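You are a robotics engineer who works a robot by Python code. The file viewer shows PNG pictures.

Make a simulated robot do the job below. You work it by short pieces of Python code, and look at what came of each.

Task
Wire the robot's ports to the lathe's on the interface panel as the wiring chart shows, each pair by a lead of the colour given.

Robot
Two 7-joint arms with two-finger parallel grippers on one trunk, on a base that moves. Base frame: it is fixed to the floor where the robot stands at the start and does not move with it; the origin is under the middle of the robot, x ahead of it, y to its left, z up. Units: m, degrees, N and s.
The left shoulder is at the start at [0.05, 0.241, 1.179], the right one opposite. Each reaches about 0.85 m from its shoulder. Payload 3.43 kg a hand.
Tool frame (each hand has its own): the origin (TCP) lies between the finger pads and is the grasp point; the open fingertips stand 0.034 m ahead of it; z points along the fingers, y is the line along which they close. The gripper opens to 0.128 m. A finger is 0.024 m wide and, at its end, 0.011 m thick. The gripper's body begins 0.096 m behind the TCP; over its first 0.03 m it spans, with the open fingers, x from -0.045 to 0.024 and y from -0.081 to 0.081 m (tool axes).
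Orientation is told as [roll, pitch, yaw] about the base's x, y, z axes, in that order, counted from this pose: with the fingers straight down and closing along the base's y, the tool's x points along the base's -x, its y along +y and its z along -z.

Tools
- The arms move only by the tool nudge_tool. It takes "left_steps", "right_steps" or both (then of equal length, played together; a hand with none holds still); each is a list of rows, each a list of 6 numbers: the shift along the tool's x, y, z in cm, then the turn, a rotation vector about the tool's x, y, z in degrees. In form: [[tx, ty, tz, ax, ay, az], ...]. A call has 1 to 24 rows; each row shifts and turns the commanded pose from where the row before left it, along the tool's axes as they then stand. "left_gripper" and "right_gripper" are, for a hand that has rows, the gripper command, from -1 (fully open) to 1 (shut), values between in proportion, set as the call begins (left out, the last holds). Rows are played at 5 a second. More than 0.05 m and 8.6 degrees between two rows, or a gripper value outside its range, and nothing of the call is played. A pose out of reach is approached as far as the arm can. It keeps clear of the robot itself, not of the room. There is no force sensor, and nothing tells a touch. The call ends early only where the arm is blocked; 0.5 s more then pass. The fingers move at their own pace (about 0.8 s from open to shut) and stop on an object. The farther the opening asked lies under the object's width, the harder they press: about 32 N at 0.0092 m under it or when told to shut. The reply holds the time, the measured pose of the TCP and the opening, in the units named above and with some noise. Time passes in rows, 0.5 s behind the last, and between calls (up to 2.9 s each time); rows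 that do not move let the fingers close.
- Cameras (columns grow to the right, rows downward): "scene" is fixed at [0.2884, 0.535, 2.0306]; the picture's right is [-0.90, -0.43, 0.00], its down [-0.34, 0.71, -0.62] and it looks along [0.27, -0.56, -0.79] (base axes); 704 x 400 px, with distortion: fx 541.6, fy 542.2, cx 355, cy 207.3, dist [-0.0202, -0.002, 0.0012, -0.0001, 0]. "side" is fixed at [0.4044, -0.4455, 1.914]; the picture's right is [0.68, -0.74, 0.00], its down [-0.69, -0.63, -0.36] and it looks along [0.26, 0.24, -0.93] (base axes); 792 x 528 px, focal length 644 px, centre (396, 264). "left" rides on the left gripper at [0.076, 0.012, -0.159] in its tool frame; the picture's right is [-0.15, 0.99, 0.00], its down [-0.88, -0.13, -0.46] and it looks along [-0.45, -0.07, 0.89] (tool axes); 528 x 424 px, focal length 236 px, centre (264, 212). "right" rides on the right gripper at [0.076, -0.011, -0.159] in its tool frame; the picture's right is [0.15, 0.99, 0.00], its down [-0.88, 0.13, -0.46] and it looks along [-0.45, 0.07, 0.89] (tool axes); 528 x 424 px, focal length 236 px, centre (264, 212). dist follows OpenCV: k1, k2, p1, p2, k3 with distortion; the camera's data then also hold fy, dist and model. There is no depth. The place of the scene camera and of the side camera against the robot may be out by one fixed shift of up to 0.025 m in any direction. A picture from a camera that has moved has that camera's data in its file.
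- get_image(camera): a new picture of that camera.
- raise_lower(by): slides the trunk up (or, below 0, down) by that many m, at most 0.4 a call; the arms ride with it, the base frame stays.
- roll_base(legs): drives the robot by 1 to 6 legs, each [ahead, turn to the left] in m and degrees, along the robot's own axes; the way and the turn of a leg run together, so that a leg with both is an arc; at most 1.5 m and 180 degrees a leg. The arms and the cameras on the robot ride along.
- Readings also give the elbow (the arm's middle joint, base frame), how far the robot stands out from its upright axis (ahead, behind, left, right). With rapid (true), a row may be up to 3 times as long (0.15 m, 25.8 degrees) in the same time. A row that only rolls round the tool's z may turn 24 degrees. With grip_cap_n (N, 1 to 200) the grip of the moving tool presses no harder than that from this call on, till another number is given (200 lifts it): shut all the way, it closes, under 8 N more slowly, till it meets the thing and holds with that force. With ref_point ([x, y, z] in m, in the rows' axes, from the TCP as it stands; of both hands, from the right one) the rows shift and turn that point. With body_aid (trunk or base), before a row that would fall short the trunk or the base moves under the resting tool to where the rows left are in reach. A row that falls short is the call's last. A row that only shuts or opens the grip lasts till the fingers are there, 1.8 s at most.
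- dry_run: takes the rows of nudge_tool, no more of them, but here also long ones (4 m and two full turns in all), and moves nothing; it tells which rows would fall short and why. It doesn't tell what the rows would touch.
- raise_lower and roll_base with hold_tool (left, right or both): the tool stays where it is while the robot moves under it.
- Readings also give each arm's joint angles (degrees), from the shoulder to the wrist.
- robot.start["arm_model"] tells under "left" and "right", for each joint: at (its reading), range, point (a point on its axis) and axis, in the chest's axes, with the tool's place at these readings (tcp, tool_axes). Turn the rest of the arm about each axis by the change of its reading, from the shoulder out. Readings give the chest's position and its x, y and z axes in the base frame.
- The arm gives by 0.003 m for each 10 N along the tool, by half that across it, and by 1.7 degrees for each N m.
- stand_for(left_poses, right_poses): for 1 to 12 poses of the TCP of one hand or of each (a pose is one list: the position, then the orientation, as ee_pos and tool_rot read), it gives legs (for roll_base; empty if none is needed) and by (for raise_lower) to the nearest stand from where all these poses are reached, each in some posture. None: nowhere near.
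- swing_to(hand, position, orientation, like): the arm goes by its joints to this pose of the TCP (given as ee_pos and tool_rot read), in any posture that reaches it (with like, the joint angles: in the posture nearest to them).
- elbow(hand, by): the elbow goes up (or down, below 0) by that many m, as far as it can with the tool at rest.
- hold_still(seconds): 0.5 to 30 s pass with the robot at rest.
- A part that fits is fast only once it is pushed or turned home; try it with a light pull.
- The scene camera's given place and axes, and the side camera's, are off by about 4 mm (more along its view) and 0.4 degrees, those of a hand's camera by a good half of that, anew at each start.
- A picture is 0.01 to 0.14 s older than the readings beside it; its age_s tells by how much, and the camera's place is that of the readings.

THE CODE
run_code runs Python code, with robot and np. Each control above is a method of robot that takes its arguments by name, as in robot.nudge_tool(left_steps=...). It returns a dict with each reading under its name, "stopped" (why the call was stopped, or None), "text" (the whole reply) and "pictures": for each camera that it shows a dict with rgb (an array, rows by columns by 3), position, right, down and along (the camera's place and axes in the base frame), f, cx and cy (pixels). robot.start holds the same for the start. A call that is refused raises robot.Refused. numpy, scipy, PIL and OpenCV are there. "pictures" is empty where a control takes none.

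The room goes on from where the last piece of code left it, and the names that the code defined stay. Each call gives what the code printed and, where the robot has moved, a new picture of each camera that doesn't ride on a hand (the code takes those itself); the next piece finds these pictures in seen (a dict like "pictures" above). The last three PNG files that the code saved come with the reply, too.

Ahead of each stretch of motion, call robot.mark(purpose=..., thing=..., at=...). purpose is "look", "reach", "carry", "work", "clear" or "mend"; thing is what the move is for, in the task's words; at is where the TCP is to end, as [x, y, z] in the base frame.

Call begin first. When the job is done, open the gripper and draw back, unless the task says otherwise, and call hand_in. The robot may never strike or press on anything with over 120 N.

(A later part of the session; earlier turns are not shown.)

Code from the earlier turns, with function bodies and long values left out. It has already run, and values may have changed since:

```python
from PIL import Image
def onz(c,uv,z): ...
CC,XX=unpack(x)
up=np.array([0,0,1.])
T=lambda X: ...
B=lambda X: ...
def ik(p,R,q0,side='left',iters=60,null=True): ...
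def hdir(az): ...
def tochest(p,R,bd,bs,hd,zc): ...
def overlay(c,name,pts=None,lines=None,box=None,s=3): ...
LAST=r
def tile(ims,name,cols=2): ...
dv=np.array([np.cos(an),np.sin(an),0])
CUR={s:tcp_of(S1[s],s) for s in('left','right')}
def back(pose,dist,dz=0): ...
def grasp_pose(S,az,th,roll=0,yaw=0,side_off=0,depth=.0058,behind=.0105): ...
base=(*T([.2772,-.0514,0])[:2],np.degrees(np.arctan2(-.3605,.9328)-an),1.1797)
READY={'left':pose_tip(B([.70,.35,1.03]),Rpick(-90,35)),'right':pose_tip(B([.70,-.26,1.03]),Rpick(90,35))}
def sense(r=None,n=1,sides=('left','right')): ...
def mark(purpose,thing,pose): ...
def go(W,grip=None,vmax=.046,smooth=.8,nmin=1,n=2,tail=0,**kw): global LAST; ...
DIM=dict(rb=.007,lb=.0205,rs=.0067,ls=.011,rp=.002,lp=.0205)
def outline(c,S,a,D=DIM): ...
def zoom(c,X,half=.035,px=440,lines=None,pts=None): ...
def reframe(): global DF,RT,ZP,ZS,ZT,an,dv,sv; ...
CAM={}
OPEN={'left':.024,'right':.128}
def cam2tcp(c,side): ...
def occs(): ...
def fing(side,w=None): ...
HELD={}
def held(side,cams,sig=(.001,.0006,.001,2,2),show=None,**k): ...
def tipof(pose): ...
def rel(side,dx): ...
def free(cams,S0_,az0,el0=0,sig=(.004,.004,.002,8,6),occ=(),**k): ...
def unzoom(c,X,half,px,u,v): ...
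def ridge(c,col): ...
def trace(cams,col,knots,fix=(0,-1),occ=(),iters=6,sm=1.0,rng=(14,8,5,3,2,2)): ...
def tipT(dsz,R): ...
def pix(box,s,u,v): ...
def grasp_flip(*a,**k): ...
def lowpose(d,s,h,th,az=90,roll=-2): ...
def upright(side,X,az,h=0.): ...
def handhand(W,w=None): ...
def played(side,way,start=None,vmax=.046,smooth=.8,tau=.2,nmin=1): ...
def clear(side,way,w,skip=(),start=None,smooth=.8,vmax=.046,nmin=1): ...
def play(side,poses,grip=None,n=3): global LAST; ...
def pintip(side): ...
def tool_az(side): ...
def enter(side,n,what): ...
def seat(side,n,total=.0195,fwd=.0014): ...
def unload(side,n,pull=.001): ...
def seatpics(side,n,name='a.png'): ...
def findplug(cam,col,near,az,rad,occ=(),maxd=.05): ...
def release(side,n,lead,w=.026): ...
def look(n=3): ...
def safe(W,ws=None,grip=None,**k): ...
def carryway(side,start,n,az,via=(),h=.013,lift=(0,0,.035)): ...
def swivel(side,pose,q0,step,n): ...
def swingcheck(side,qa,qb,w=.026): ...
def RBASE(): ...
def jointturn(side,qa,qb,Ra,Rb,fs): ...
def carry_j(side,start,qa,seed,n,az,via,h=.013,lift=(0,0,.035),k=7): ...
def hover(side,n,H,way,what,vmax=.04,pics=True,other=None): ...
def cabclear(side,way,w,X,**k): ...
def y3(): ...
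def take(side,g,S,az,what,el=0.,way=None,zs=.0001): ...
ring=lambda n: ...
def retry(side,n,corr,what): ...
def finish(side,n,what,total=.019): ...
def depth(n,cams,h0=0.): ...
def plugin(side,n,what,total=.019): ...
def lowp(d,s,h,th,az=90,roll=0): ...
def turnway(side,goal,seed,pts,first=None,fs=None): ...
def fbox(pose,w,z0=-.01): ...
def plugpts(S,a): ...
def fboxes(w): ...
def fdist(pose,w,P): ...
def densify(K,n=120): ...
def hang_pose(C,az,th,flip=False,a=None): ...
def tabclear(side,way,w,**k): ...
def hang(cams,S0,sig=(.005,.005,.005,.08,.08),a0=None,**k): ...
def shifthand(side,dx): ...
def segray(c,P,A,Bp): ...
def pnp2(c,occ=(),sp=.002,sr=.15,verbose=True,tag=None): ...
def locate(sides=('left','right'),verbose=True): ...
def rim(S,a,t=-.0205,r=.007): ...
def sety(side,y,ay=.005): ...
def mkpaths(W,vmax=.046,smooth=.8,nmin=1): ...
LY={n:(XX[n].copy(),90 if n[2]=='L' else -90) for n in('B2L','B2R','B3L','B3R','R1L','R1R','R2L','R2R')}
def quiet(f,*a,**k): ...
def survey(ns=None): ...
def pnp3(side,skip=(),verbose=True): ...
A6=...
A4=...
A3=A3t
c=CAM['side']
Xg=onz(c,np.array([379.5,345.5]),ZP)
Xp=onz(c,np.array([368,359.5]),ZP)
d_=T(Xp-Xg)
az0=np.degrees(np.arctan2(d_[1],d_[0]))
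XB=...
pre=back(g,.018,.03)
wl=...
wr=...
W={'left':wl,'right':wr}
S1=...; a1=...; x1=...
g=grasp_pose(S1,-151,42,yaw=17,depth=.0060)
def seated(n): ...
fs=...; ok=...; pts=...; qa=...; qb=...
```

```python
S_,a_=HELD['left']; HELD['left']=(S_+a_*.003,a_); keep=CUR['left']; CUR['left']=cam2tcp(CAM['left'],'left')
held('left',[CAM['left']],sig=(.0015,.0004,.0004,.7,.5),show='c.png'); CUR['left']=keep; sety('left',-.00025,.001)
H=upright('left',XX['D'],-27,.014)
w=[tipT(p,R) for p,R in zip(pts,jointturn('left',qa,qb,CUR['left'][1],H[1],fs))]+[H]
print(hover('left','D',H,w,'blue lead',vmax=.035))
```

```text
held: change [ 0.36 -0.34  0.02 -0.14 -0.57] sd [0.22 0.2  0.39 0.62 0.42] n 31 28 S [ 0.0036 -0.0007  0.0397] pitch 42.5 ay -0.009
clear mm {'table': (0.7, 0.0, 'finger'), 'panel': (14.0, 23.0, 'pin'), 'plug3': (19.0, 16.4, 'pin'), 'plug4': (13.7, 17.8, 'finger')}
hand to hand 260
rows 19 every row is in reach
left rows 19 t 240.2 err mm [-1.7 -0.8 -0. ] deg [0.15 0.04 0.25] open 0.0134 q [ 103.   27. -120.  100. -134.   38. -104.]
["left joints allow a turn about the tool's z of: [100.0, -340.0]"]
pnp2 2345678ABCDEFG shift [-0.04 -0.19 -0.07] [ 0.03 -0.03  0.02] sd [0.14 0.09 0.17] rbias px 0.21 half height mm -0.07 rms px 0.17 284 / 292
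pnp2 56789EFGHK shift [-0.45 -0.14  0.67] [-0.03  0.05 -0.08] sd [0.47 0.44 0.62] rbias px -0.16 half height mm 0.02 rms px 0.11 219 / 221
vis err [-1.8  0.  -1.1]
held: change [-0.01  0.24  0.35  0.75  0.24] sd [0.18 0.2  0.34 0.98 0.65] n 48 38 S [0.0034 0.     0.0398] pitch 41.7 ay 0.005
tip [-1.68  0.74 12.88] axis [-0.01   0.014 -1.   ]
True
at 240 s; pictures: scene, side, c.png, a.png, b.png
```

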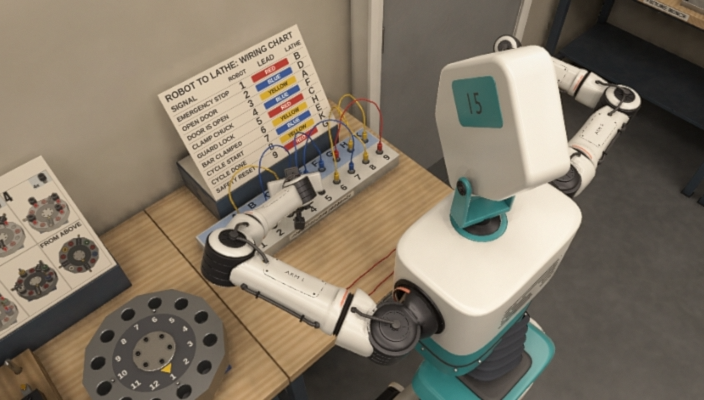

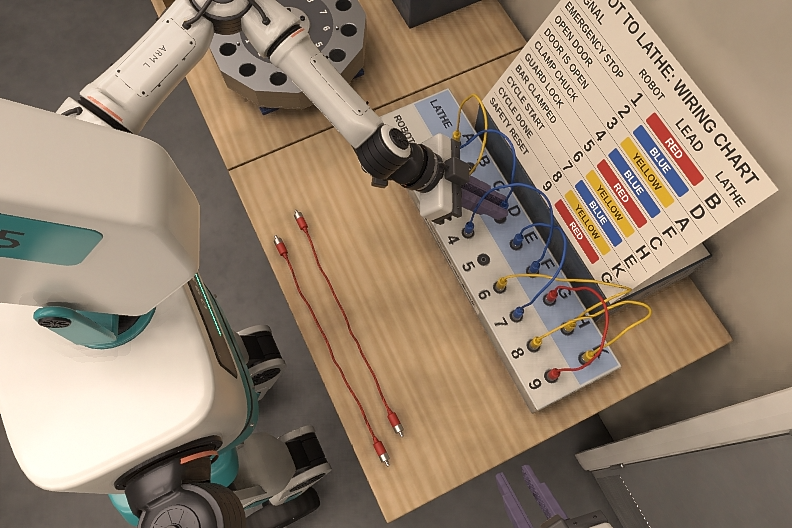

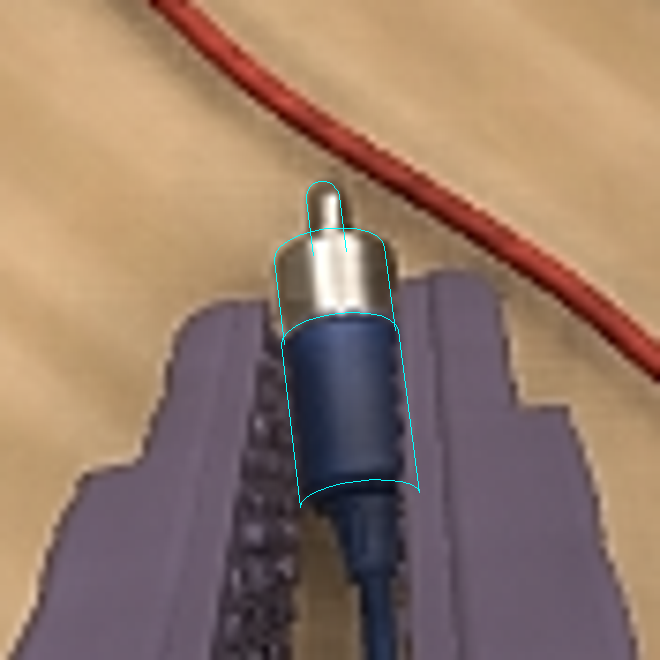

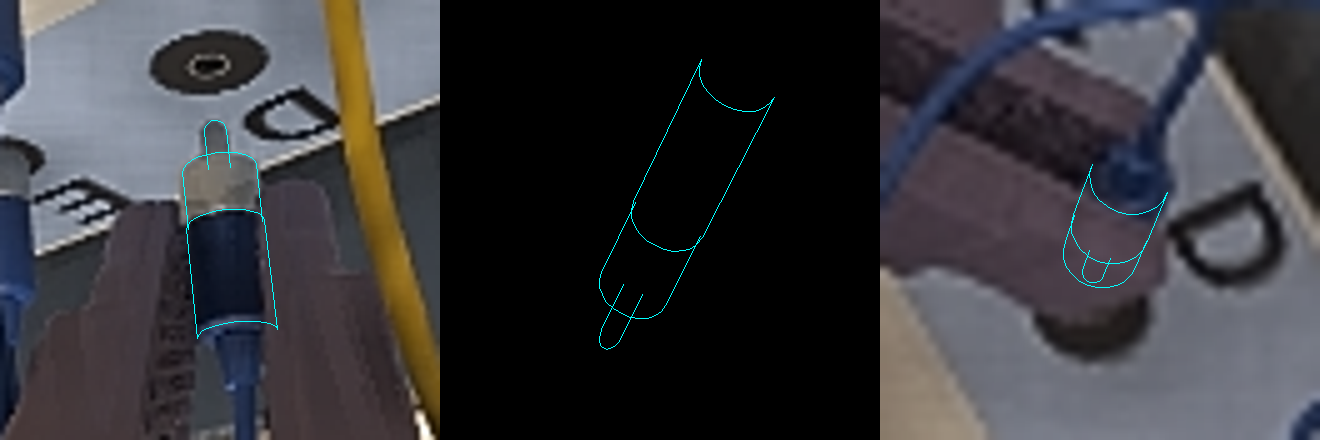

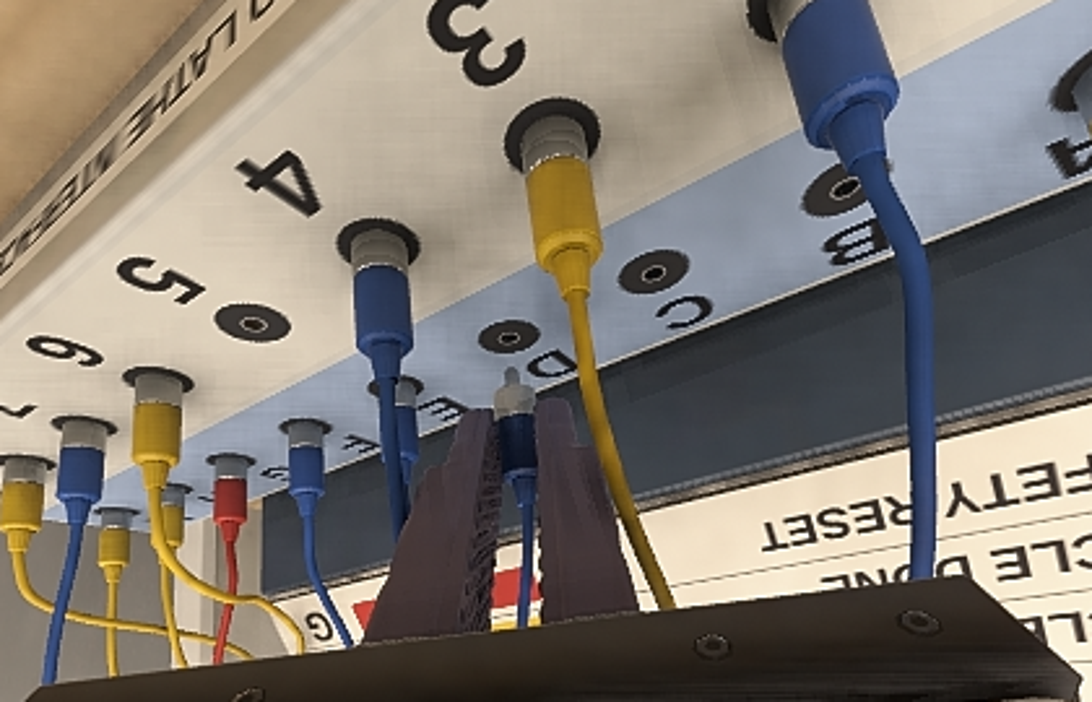

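```python
sety('left',-.0002,.002)
print(plugin('left','D','blue lead'))
for n in('2','3','4','F','6','7'): depth(n,['left'])
```

```text
lag mm [-0.3  0.4  1.8] deg [-0.16 -0.07 -0.22] tip by hand pose [-0.3   0.14 -2.16]
held: change [ 0.19 -0.04  0.23 -0.17 -0.16] sd [0.17 0.22 0.3  1.25 0.64] n 37 31 S [ 0.0034 -0.0003  0.0402] pitch 41.9 ay -0.001
pin tip - port D [-0.06 -0.12 -2.35] axis [ 0.003 -0.007 -1.   ]
lag mm [-1.7  0.8  8.8] deg [-0.36 -0.85 -0.2 ] tip by hand pose [ 0.26 -0.22 -9.72]
held: change [-0.38  0.21  0.26  0.14 -0.08] sd [0.22 0.2  0.34 0.97 0.57] n 29 23 S [ 0.003  -0.      0.0398] pitch 41.6 ay 0.001
pin tip - port D [ 0.49 -0.15 -9.34] axis [ 0.012 -0.006 -1.   ]
gap under sleeve D [('left', 0.23, 0.17, 13, 10)]
after pull: lag mm [ 0.2 -0.1 -1.2] deg [-0.09 -0.1  -0.09]
held: change [-0.14 -0.08  0.25  0.13 -0.07] sd [0.19 0.2  0.28 0.97 0.56] n 30 26 S [ 0.0027 -0.0001  0.0398] pitch 41.5 ay -0.001
pin tip - port D [ 0.58 -0.32 -9.32] axis [-0.004 -0.002 -1.   ]
gap under sleeve D [('left', 0.51, 0.17, 12, 10)]
True
gap under sleeve 2 [('left', 0.31, 0.18, 19, 17)]
gap under sleeve 3 [('left', 0.13, 0.17, 27, 23)]
gap under sleeve 4 [('left', 0.11, 0.16, 26, 16)]
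gap under sleeve F [('left', 0.05, 0.19, 26, 23)]
gap under sleeve 6 [('left', 0.3, 0.17, 27, 21)]
gap under sleeve 7 [('left', 0.18, 0.16, 26, 23)]
at 244 s; pictures: scene, side, a.png
```

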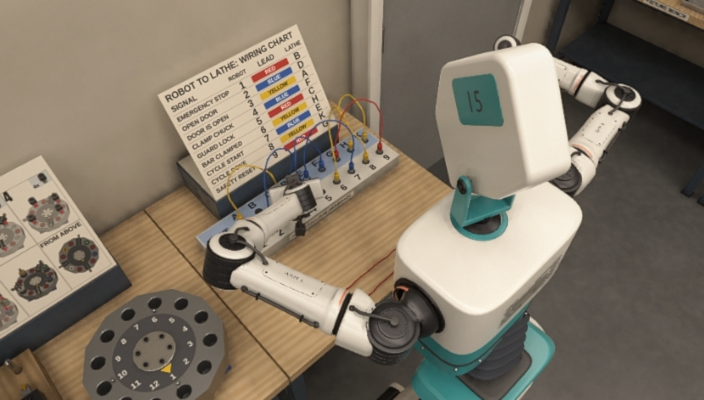

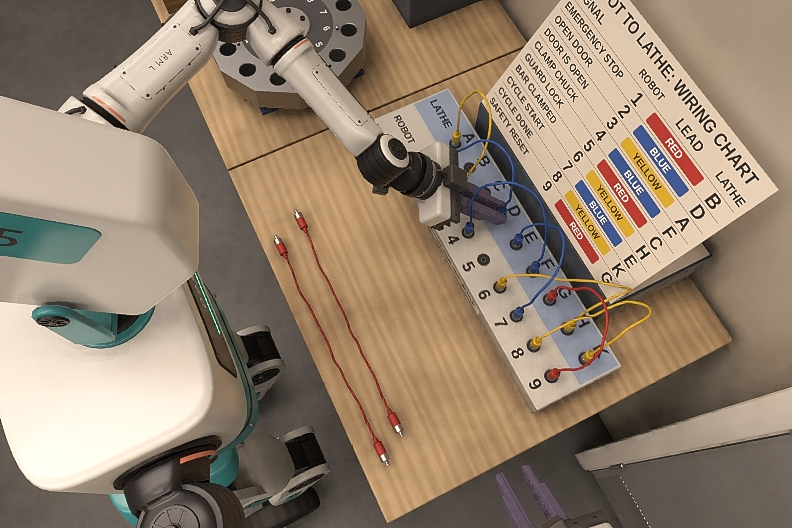

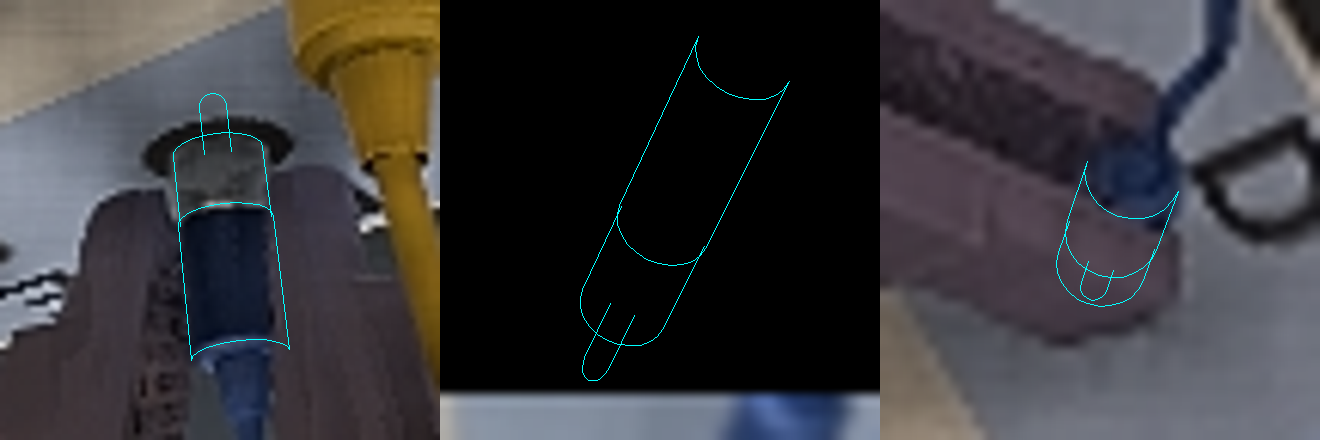

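```python
release('left','D','B3',w=.022); sense(None,8); locate(verbose=False)
for n in('D','E','F','4','3'): depth(n,['left'])
c=dict(CAM['left']); c['rgb']=np.clip((c['rgb'].astype(float)/255)**.7*275,0,255).astype(np.uint8)
tile([zoom(c,XX[n]+up*.012,.025,440,lines=outline(c,XX[n]+up*DIM['ls'],-up)) for n in('D','F','4')]+[zoom(c,XX[n]+up*.012,.025,440) for n in('D','F','4')],'a.png',3)
```

```text
t 244.4 open 0.0224 None
gap under sleeve D [('left', 0.13, 0.14, 27, 24)]
gap under sleeve E [('left', 0.21, 0.21, 14, 14)]
gap under sleeve F [('left', 0.01, 0.16, 27, 26)]
gap under sleeve 4 [('left', 0.01, 0.15, 27, 17)]
gap under sleeve 3 [('left', 0.18, 0.19, 26, 16)]
at 245 s; pictures: scene, side, a.png
```

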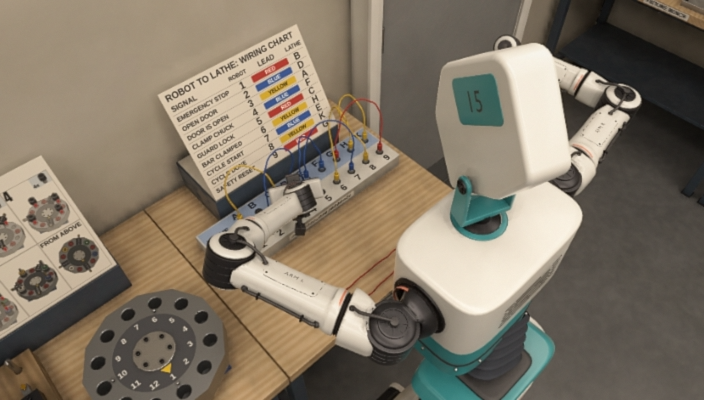

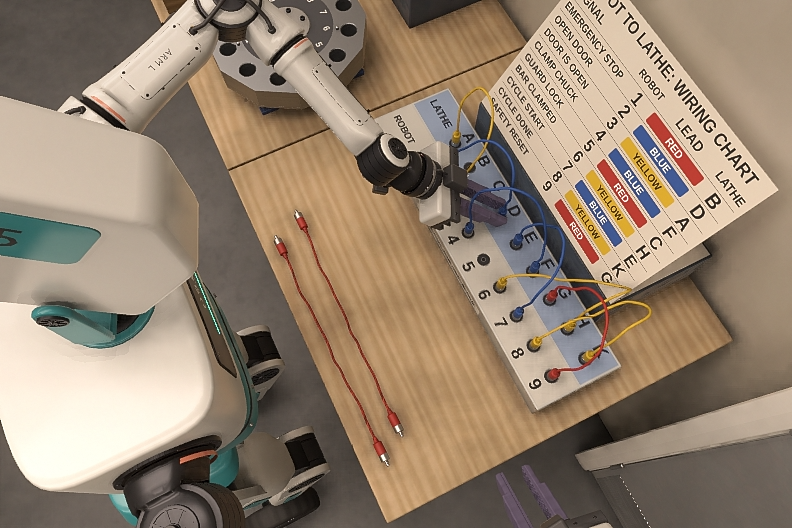

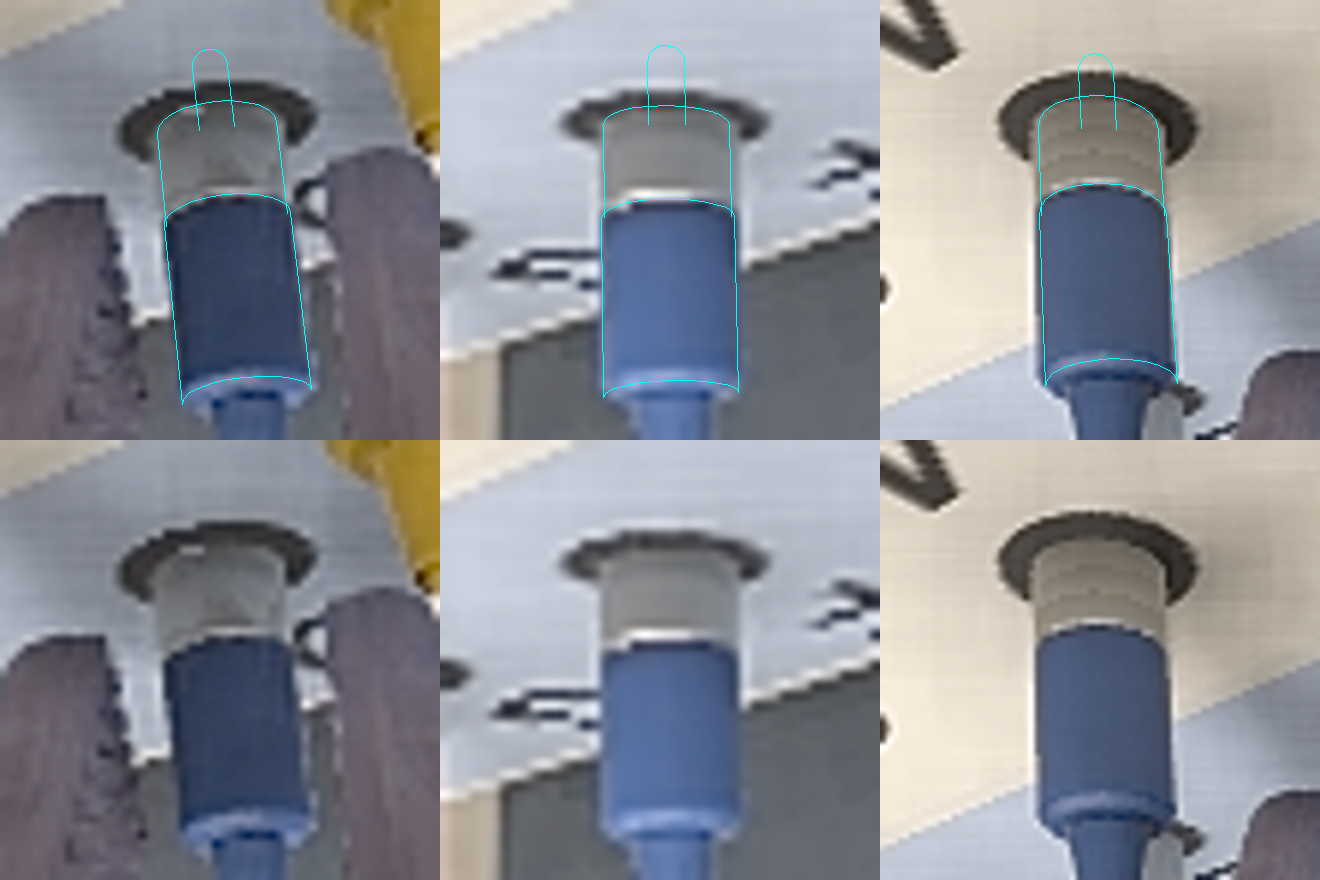

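```python
S1,az1=LY['R1R']; az1=-88.5; g=grasp_pose(S1,az1,45,depth=.0058); pre=back(g,.018,.028)
f1=back(CUR['left'],.085,.006); f2=(back(CUR['left'],.115,0)[0]-hdir(-27)*.012,CUR['left'][1])
w=[f1]+turnway('left',pre,np.array([75,15,-93,100,-105,40,5.]),[(.745,.11,.985),(.67,.02,.975),(.615,-.075,.94)],first=f2,fs=[.2,.52,.85])
ok=safe({'left':w},skip=('4','D'),ws={'left':.026}); cabclear('left',w,.0224,A3); cabclear('left',w,.0224,A4)
Pd,RR,tt=played('left',w); print([round(min(fdist((Pd[i],RR[i].as_matrix()),.0224,seated(n)) for i in range(0,len(Pd),3))*1e3,1) for n in('3','4','2')])
```

```text
left target joints [  76.   14.  -96.  114. -120.   43.   19.] 0.0
clear mm {'panel': (9.3, 0.0, 'finger'), 'plug3': (17.5, 3.2, 'finger')}
hand to hand 185
rows 22 every row is in reach
cable clear [ -5  -5   0  21  46  67  88 107 126 147 169 192 212 209 206 205 206 209 213 221]
cable clear [ -4  -3  -2  26  49  67  84  99 113 130 148 165 180 184 180 177 177 181 187 195]
[np.float64(20.5), np.float64(6.0), np.float64(57.4)]
at 245 s; pictures: scene, side
```

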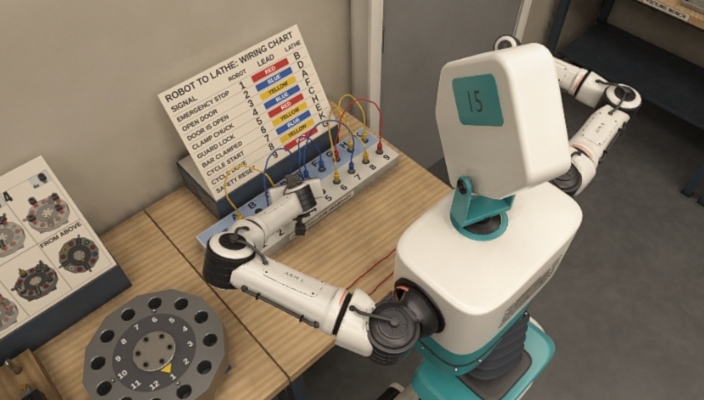

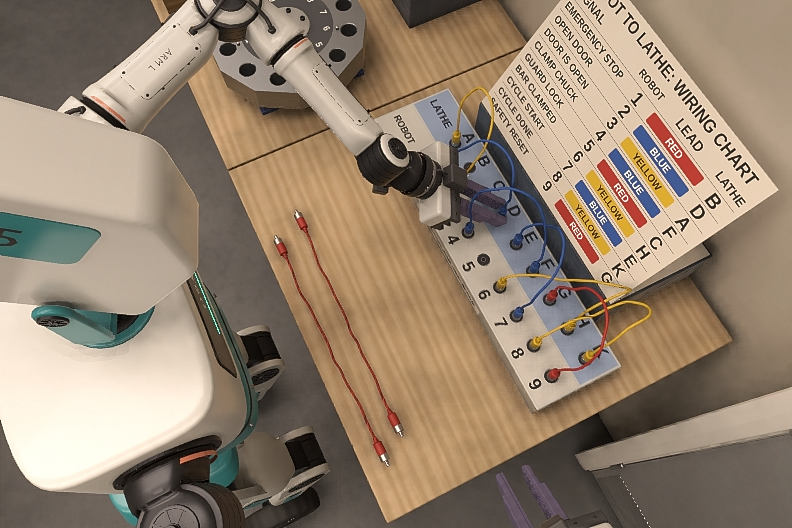

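```python
mark('reach','red lead',g); r=go({'left':w},n=3); locate(); look(); survey(); pnp3('left')
S1,a1,x1=free([CAM['left']],S1,az1,0,sig=(.003,.003,.0001,5,.3),occ=occs())
overlay(CAM['left'],'a.png',None,outline(CAM['left'],S1,a1)+fing('left'),None,2)
```

```text
left rows 22 t 249.3 err mm [ 0.4  1.5 -0. ] deg [ 0.07  0.06 -0.36] open 0.0225 q [  73.   14.  -94.  114. -119.   46.   16.]
["left joints allow a turn about the tool's z of: [260.0, -190.0]"]
pnp2 89 shift [ 0.67 -0.22  0.76] [ 0.   -0.05 -0.02] sd [0.85 0.79 0.84] rbias px 0.1 half height mm 0.27 rms px 0.18 34 / 36
pnp2 56789EFGHK shift [-0.44 -0.21  0.03] [ 0.01 -0.01 -0.05] sd [0.46 0.44 0.62] rbias px -0.16 half height mm 0.01 rms px 0.11 219 / 221
R1R [  0.5885  -0.1524 -87.6951] 44 44 | R2L [ 0.5401  0.2239 89.7752] 57 51 | R2R [  0.5486  -0.1827 -87.0439] 57 49 | 
pnp3 ['R1R', 'R2R'] shift [0.6  0.12 0.02] [ 0.   -0.01  0.01] rms 0.09 sd [0.73 0.92 1.52]
plug [  0.5885  -0.1524   0.8462 -87.5097  -0.0617] n 44 43 sd [0.0001 0.0002 0.0001 0.558  0.2962]
at 249 s; pictures: scene, side, a.png
```

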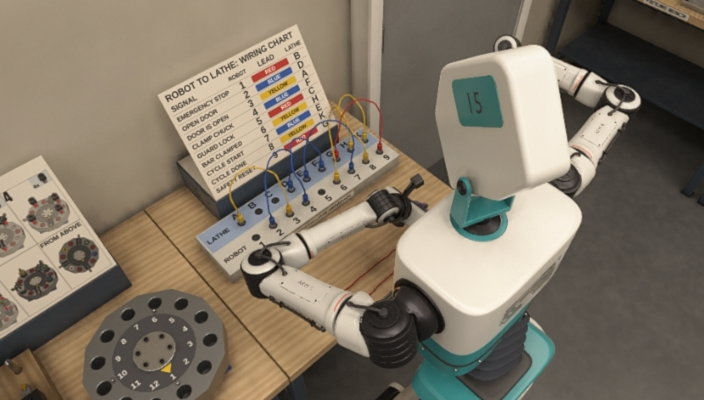

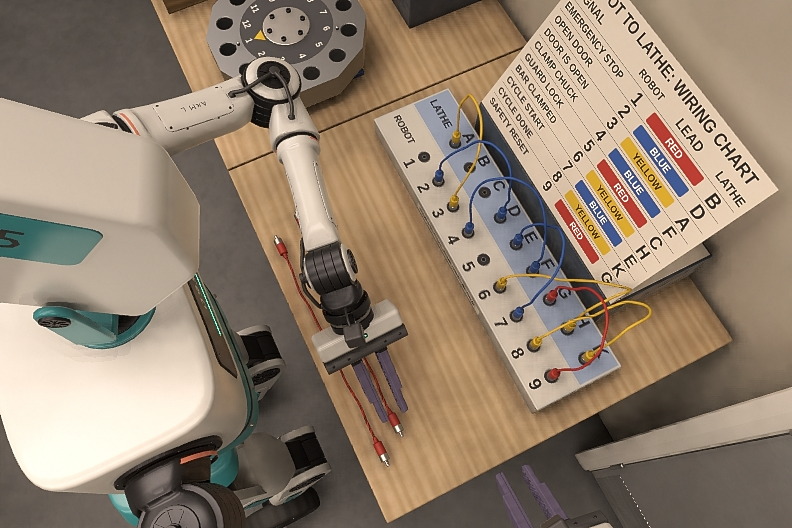

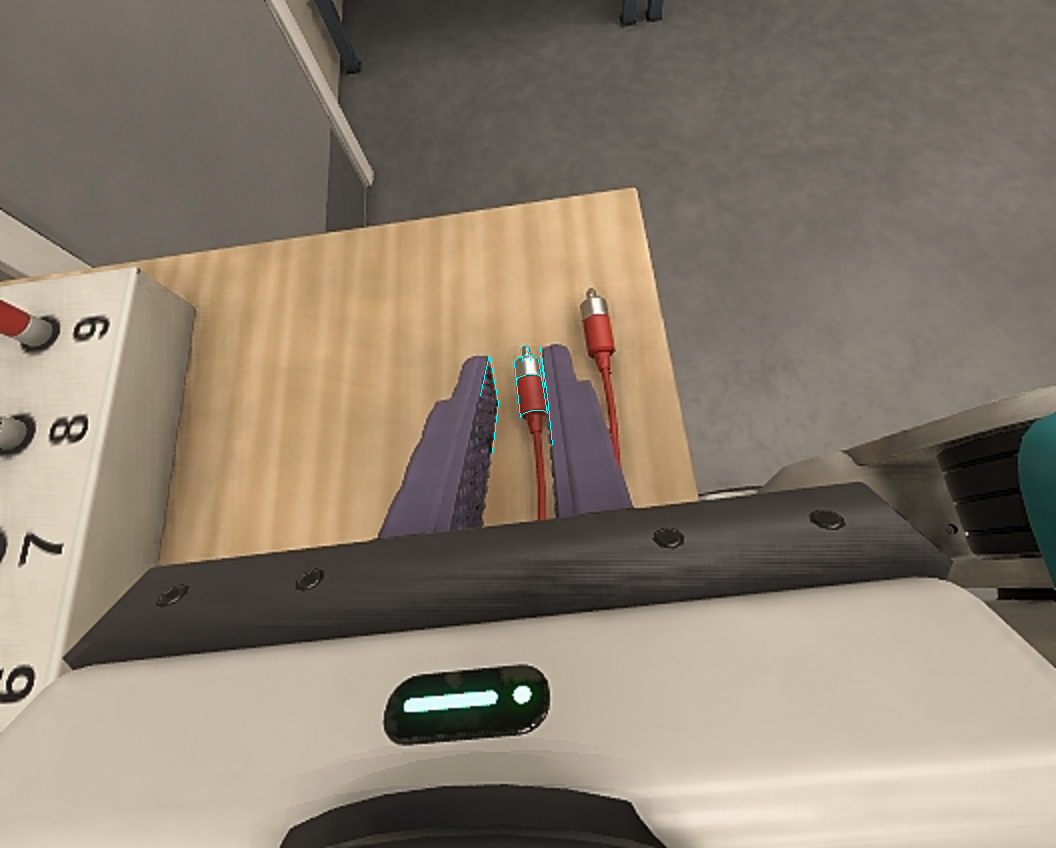

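```python
g=grasp_pose(S1,-87.6,45,depth=.0059); o=clear('left',[g],OPEN['left'],vmax=.014,smooth=.1)
if take('left',g,S1,-87.6,'red lead'):
    LY.pop('R1R'); qa=np.array(LAST['left_joint angles']); sety('left',-.00025,.001); tile([Image.open('a.png')],'c.png',1)
    w=carry_j('left',CUR['left'],qa,np.array([100,10,-115,100,-135,55,-90.]),'5',-18,via=[(.635,-.10,.935),(.71,-.035,.98),(.785,.02,.975)],h=.014,lift=(.002,.004,.035),k=7)
    for p in w:
        S_,a_=HELD['left']; tail=T(p[0]+p[1]@(S_-a_*.03)); print(np.round(T(tipof(p)),3),'dist',round(np.linalg.norm(tail-[.592,.224,.846]),3))
    cabclear('left',w,.0136,A4); cabclear('left',w,.0136,A6)
    print(hover('left','5',w[-1],w,'red lead'))
```

```text
clear mm {'table': (0.7, 9.0, 'finger')}
left rows 5 t 250.6 err mm [-2.1 -1.6  0.1] deg [0.07 0.08 0.16] open 0.0225 q [  68.   12.  -96.  110. -126.   44.   18.]
["left joints allow a turn about the tool's z of: [260.0, -190.0]"]
vis err [-2.1 -1.6  0.1] [0.07 0.08 0.16] 0
plug [  0.5888  -0.1523   0.8462 -89.7136  -0.0178] n 44 40 sd [0.0001 0.0001 0.0001 0.441  0.2942]
plug in tool [-0.     -0.0004  0.0371] depth mm 5.9
t 251.6 open 0.0134 None
held: change [ 0.73 -0.31 -0.08 -0.19 -0.35] sd [0.22 0.18 0.39 0.67 0.39] n 26 25 S [ 0.0005 -0.0004  0.0376] pitch 45.2 ay -0.006
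target joints [ 102.   16. -115.  107. -135.   59.  -86.] 0.0
[ 0.59  -0.146  0.883] dist 0.345
[ 0.621 -0.115  0.919] dist 0.323
[ 0.655 -0.082  0.947] dist 0.311
[ 0.694 -0.049  0.97 ] dist 0.309
[ 0.736 -0.016  0.978] dist 0.312
[0.782 0.018 0.975] dist 0.319
[0.828 0.032 0.949] dist 0.333
[0.84  0.028 0.921] dist 0.334
cable clear [198 195 192 191 190 190 191 190 186 183 181 161 141 120 100  81  64  51  42  35]
cable clear [183 178 173 172 174 179 185 171 158 146 135 123 112 101  91  81  70  58  45  37]
clear mm {'table': (0.7, 0.0, 'finger'), 'panel': (14.0, 23.0, 'pin')}
hand to hand 177
rows 19 every row is in reach
left rows 19 t 255.9 err mm [-2.6 -0.4  0.1] deg [-0.05  0.11  0.27] open 0.0134 q [ 108.   13. -121.  107. -133.   55.  -81.]
["left joints allow a turn about the tool's z of: [120.0, -300.0]"]
pnp2 23456789BCDEFGH shift [-0.02  0.2  -0.12] [-0.04 -0.04 -0.04] sd [0.16 0.15 0.25] rbias px 0.18 half height mm -0.08 rms px 0.15 248 / 265
pnp2 56789EFGHK shift [-0.32 -0.34  0.1 ] [ 0.02  0.01 -0.06] sd [0.46 0.44 0.62] rbias px -0.16 half height mm 0.07 rms px 0.11 218 / 221
vis err [-3.   1.3 -1.1]
held: change [ 0.13 -0.01  0.74  0.42  0.33] sd [0.16 0.24 0.28 0.68 0.63] n 59 55 S [ 0.0002 -0.0002  0.0382] pitch 44.8 ay 0.007
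tip [-2.59  1.43 12.68] axis [-0.008  0.007 -1.   ]
True
at 256 s; pictures: scene, side, c.png, a.png, b.png
```

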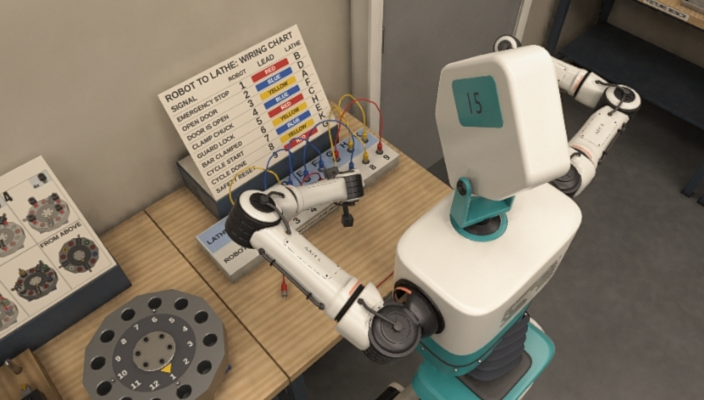

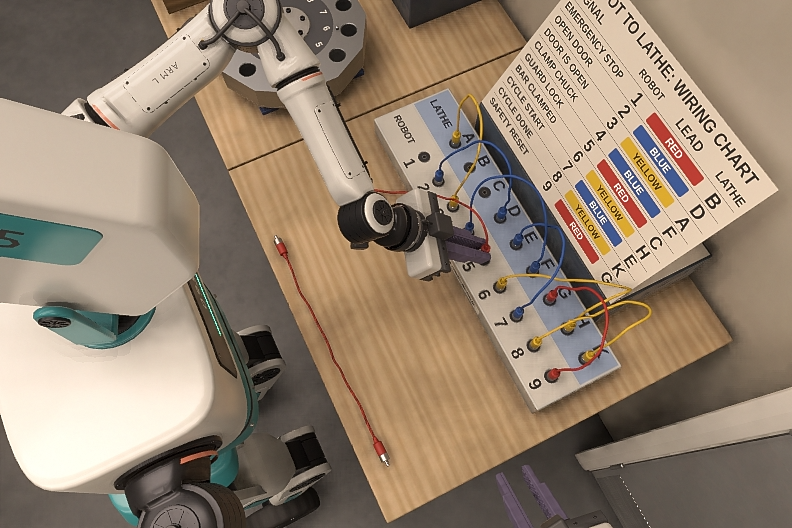

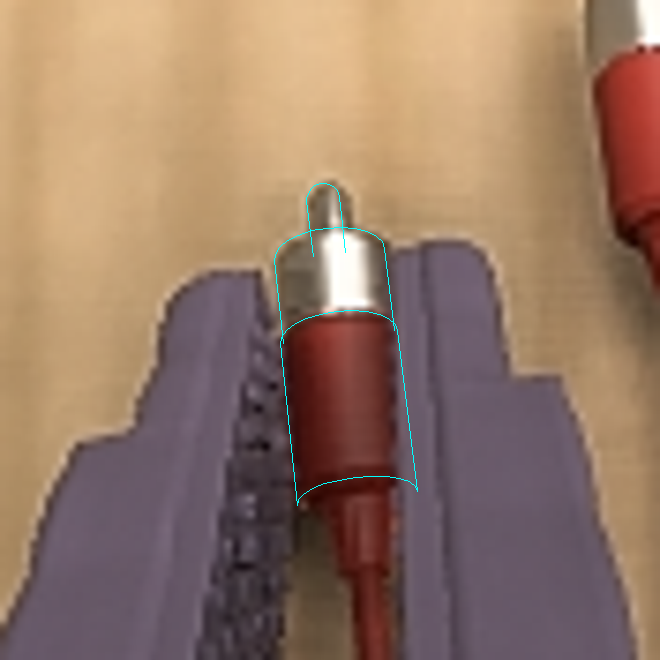

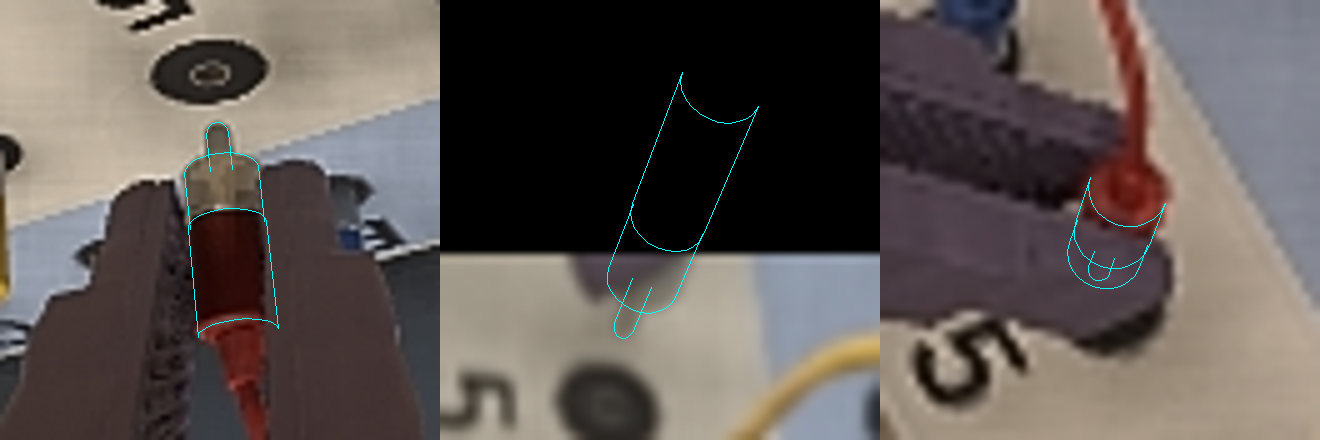

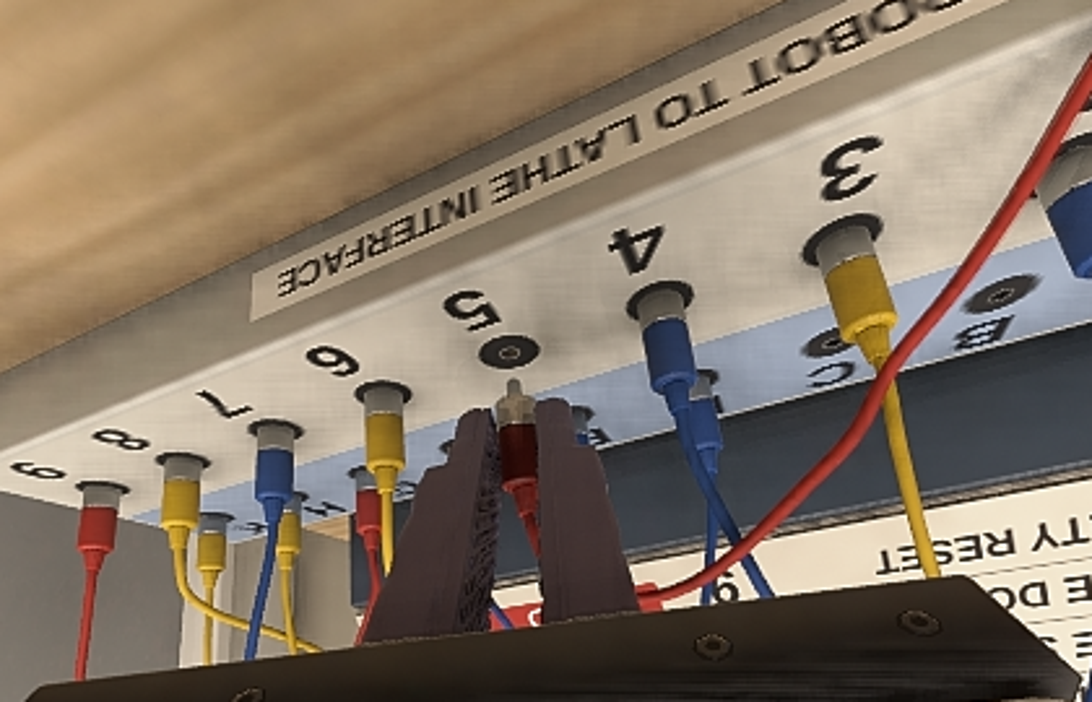

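```python
sety('left',-.0001,.003)
print(plugin('left','5','red lead'))
```

```text
lag mm [-0.1 -0.1  1.8] deg [ 0.08 -0.18  0.1 ] tip by hand pose [ 0.08 -0.03 -2.12]
held: change [ 0.07 -0.02 -0.08  0.37 -0.18] sd [0.18 0.23 0.25 1.24 0.64] n 40 34 S [ 0.0003 -0.0002  0.0381] pitch 44.4 ay -0.0
pin tip - port 5 [-0.22 -0.06 -2.19] axis [-0.013  0.004 -1.   ]
lag mm [-1.7  0.3  9.1] deg [-0.06 -0.76  0.27] tip by hand pose [ 0.29 -0.08 -9.6 ]
held: change [-0.14  0.15 -0.21 -0.25 -0.04] sd [0.17 0.2  0.22 0.89 0.55] n 37 36 S [ 0.0002 -0.      0.038 ] pitch 45.0 ay 0.002
pin tip - port 5 [ 0.26  0.07 -9.46] axis [ 0.008  0.001 -1.   ]
gap under sleeve 5 [('left', 0.05, 0.17, 11, 9)]
after pull: lag mm [ 0.2 -0.3 -0.9] deg [0.18 0.12 0.26]
held: change [-0.01  0.06 -0.02 -0.01 -0.06] sd [0.17 0.17 0.23 0.88 0.54] n 38 35 S [0.0002 0.     0.038 ] pitch 45.0 ay 0.001
pin tip - port 5 [ 0.08  0.12 -9.39] axis [-0.007  0.004 -1.   ]
gap under sleeve 5 [('left', 0.27, 0.18, 11, 9)]
True
at 260 s; pictures: scene, side, a.png
```

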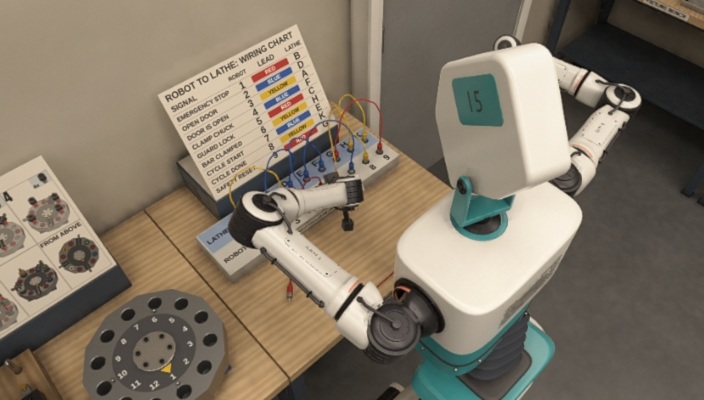

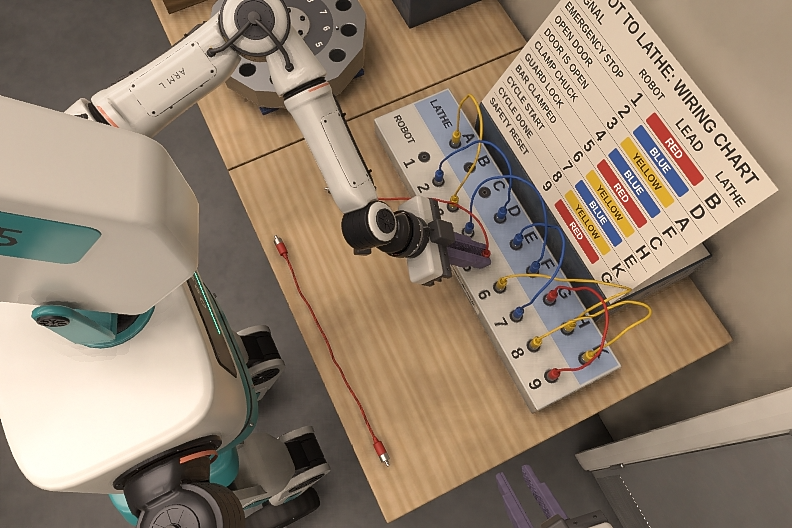

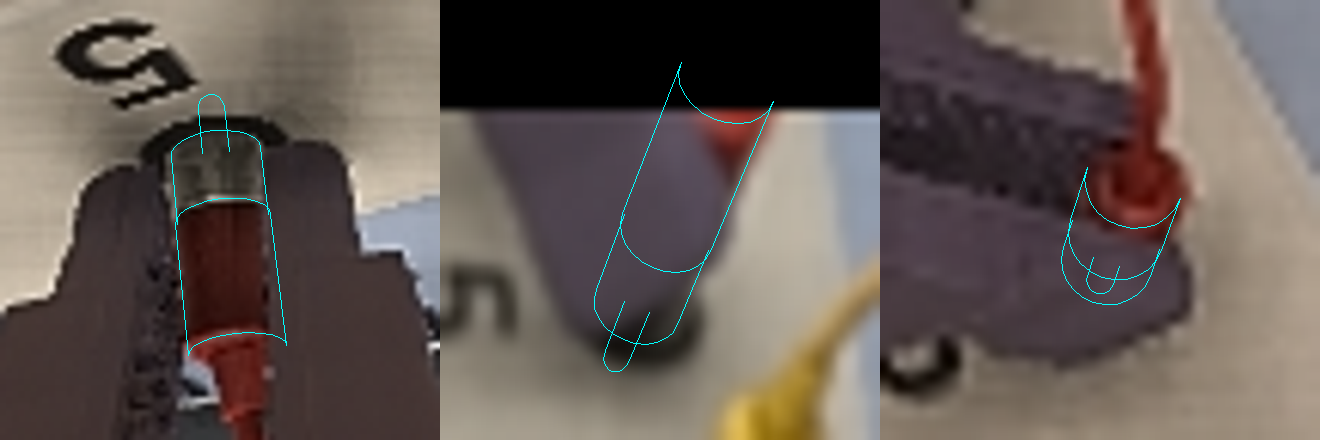

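```python
release('left','5','R1',w=.026); depth('5',['left']); look(8)
c=CAM['scene']; Xg=onz(c,np.array([290,287.]),ZP); Xp=onz(c,np.array([291,301]),ZP); d_=T(Xp-Xg); az0=np.degrees(np.arctan2(d_[1],d_[0]))
S1,a1,x1=free([CAM['scene']],Xg+hdir(az0)*.0105,az0,0,sig=(.004,.004,.0002,10,1),occ=occs()); LY['R1L']=(S1,x1[3])
XB=densify(np.array([T(XX['5'])+[0,0,.052],[.84,.04,.962],[.825,.08,.965],[.795,.125,.935],[.75,.165,.89],[.71,.2,.86],T(S1-a1*.03)]))
g=grasp_pose(S1,x1[3],42,yaw=-17,depth=.006,behind=.0095); pre=back(g,.018,.03)
wr=turnway('right',pre,np.array([75,10,-85,70,-75,70,-60.]),[(.67,-.12,.99),(.655,.04,.985),(.655,.16,.95)],fs=[.25,.55,.85])
wl=turnway('left',READY['left'],np.array([82,80,-77,97,-54,82,-71.]),[(.76,.06,1.005),(.725,.15,1.025),(.70,.27,1.02)],first=back(CUR['left'],.068,.012),fs=[.08,.36,.72])
W={'left':wl,'right':wr}; DELAY={'right':6}; ok=safe(W,ws={'right':.031,'left':.026}); DELAY={}
for nm,A_ in(('own',XB),('3A',A3),('4F',A4)): print(nm); cabclear('left',wl,.026,A_); cabclear('right',wr+[g],.031,A_)
tile([zoom(CAM[k],B([.74,.15,.9]),.2,660,lines=[list(B(XB))]+outline(CAM[k],S1,a1)+fbox(g,.031)) for k in('side','scene')],'a.png',2)
```

```text
t 260.5 open 0.0255 None
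gap under sleeve 5 [('left', 0.05, 0.17, 27, 25)]
plug [  0.6767   0.2737   0.8462 147.9211   0.0073] n 33 26 sd [0.0006 0.0004 0.0002 1.8279 0.9826]
right target joints [ 76. -12. -81.  44. -67.  79. -81.] 0.0
left target joints [ 82.  86. -77. 100. -55.  81. -68.] 0.0
clear mm {'panel': (6.9, 0.0, 'finger'), 'plug5': (4.6, 0.0, 'finger')}
clear mm {}
hand to hand 135
rows 21 every row is in reach
own
cable clear [ 20  18  21  46  68  80  88  94 101 109 115 123 131 140 151 164 169 175 185 198]
cable clear [348 318 290 263 238 215 195 179 167 158 145 129 106  83  71  63  54  41  23  14]
3A
cable clear [ 67  82  83  91 100 105 111 117 118 120 125 133 144 157 170 185 193 202 214 232]
cable clear [450 418 388 358 328 300 274 249 226 207 192 177 150 116  87  66  45  44  53  57]
4F
cable clear [ 28  32  42  60  76  88  94  97 103 113 124 138 153 166 182 201 224 252 282 312]
cable clear [329 304 282 262 245 233 224 203 184 169 152 135 115  85  66  51  51  63  76  89]
at 260 s; pictures: scene, side, a.png
```

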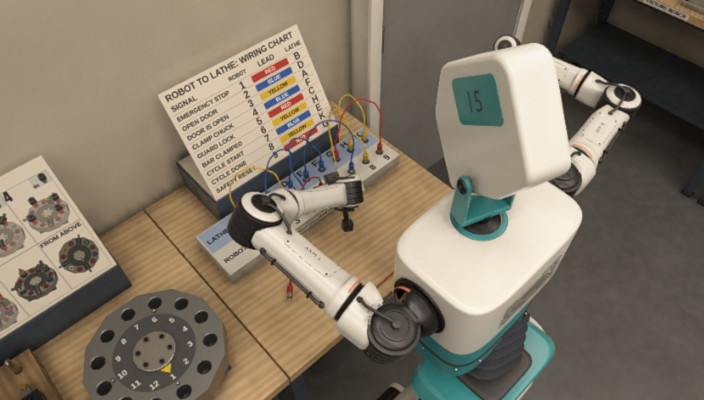

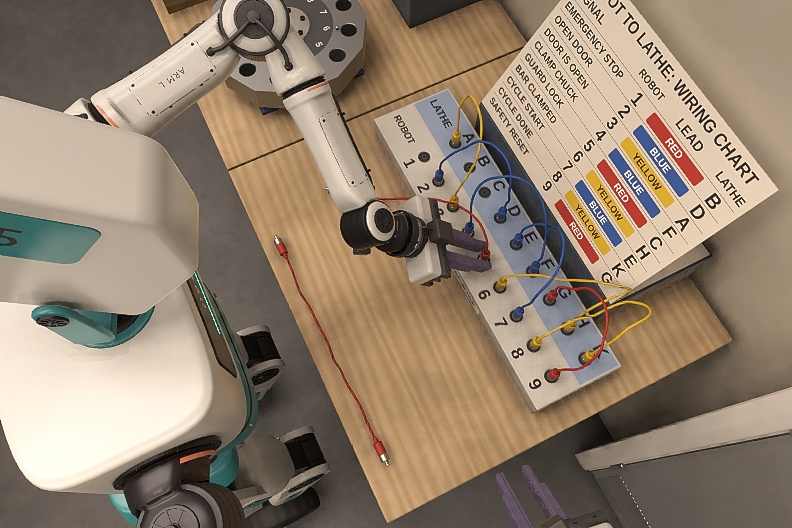

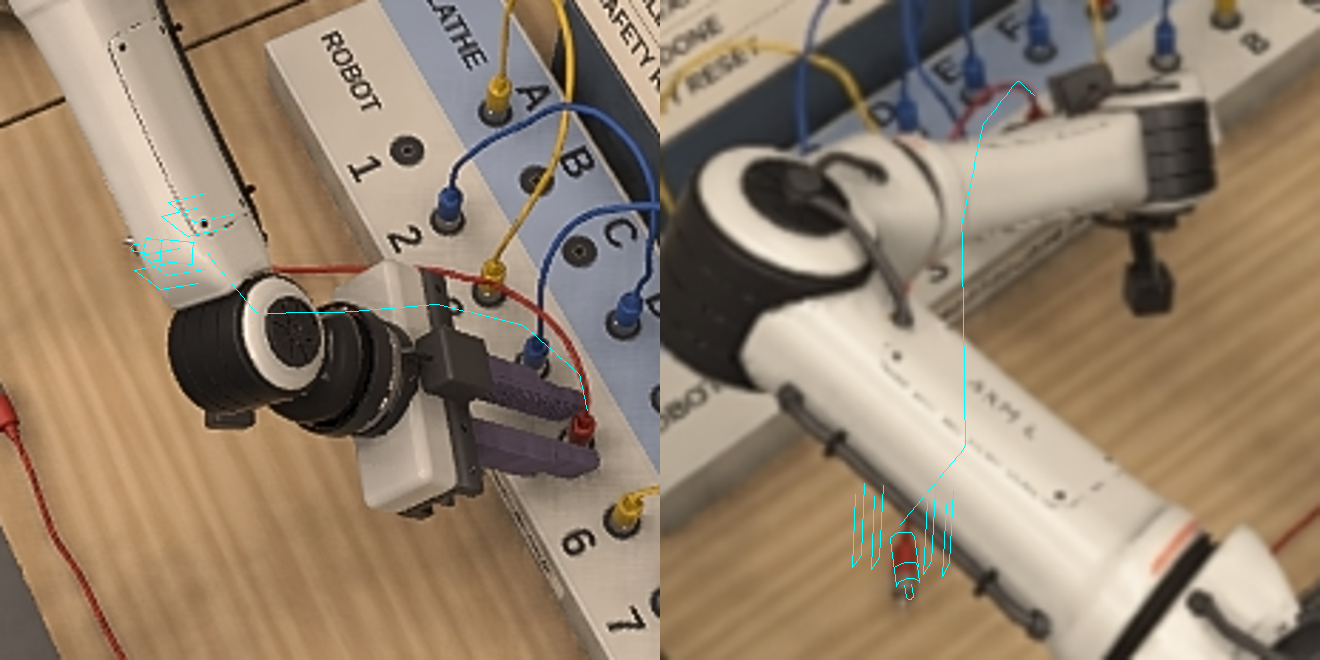

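```python
S1=B([.6765,.275,ZP]); LY['R1L']=(S1,143)
g=grasp_pose(S1,143,42,yaw=-22,depth=.006,behind=.0095); pre=back(g,.018,.03)
wr=turnway('right',pre,np.array([75,10,-85,70,-75,70,-60.]),[(.67,-.12,.99),(.655,.05,.985),(.665,.18,.95)],fs=[.22,.5,.82])
W={'left':wl,'right':wr}; DELAY={'right':6}; ok=safe(W,ws={'right':.033,'left':.026})
if ok:
    mark('reach','red lead',g); r=go(W,grip={'right':.033},n=3); OPEN['right']=r['right_opening']; locate(); look()
    S1,a1,x1=free([CAM['scene'],CAM['side'],CAM['right']],S1,143,0,sig=(.005,.005,.0001,8,.3),occ=occs(),rngs=(6,4,3,2,1.5,1.2)); LY['R1L']=(S1,x1[3]); survey(); pnp3('right')
    S1,a1,x1=free([CAM['right']],LY['R1L'][0],LY['R1L'][1],0,sig=(.003,.003,.0001,5,.3),occ=occs())
    overlay(CAM['right'],'a.png',None,outline(CAM['right'],S1,a1)+fing('right'),None,2)
DELAY={}
```

```text
right target joints [ 74.  -4. -81.  60. -71.  70. -65.] 0.0
clear mm {'panel': (6.9, 0.0, 'finger'), 'plug5': (4.6, 0.0, 'finger')}
clear mm {}
hand to hand 139
rows 21 every row is in reach
left rows 21 t 265.2 err mm [-0.2 -0.8  2.3] deg [-0.13  0.1   0.22] open 0.0255 q [ 112.   86. -108.  100.  -53.   79.  -69.]
right rows 21 t 265.2 err mm [-1.2  0.8 -3.4] deg [-0.01  0.07  0.02] open 0.0325 q [ 79.  -4. -91.  60. -61.  64. -68.]
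["left joints allow a turn about the tool's z of: [100.0, -240.0]", "right joints allow a turn about the tool's z of: [270.0, -100.0]"]
pnp2 123ABCD shift [ 0.43 -0.34 -0.68] [-0.02 -0.   -0.  ] sd [0.63 0.41 0.77] rbias px 0.07 half height mm 0.15 rms px 0.16 179 / 180
pnp2: no sockets
plug [  0.6718   0.2792   0.8462 139.2548  -0.0534] n 102 89 sd [0.0001 0.0001 0.0001 0.5491 0.2978]
R1L [  0.6725   0.2783 139.16  ] 60 54 | R2L [ 0.54    0.2238 89.937 ] 88 81 | R2R [  0.5487  -0.1828 -86.8842] 55 43 | 
pnp3 ['R1L', 'R2L'] shift [ 0.52 -1.14  0.8 ] [-0.04  0.03 -0.07] rms 0.44 sd [0.72 0.74 0.89]
plug [  0.6723   0.2785   0.8462 137.3167  -0.0279] n 44 41 sd [0.0001 0.0001 0.0001 0.5867 0.2977]
at 265 s; pictures: scene, side, a.png
```

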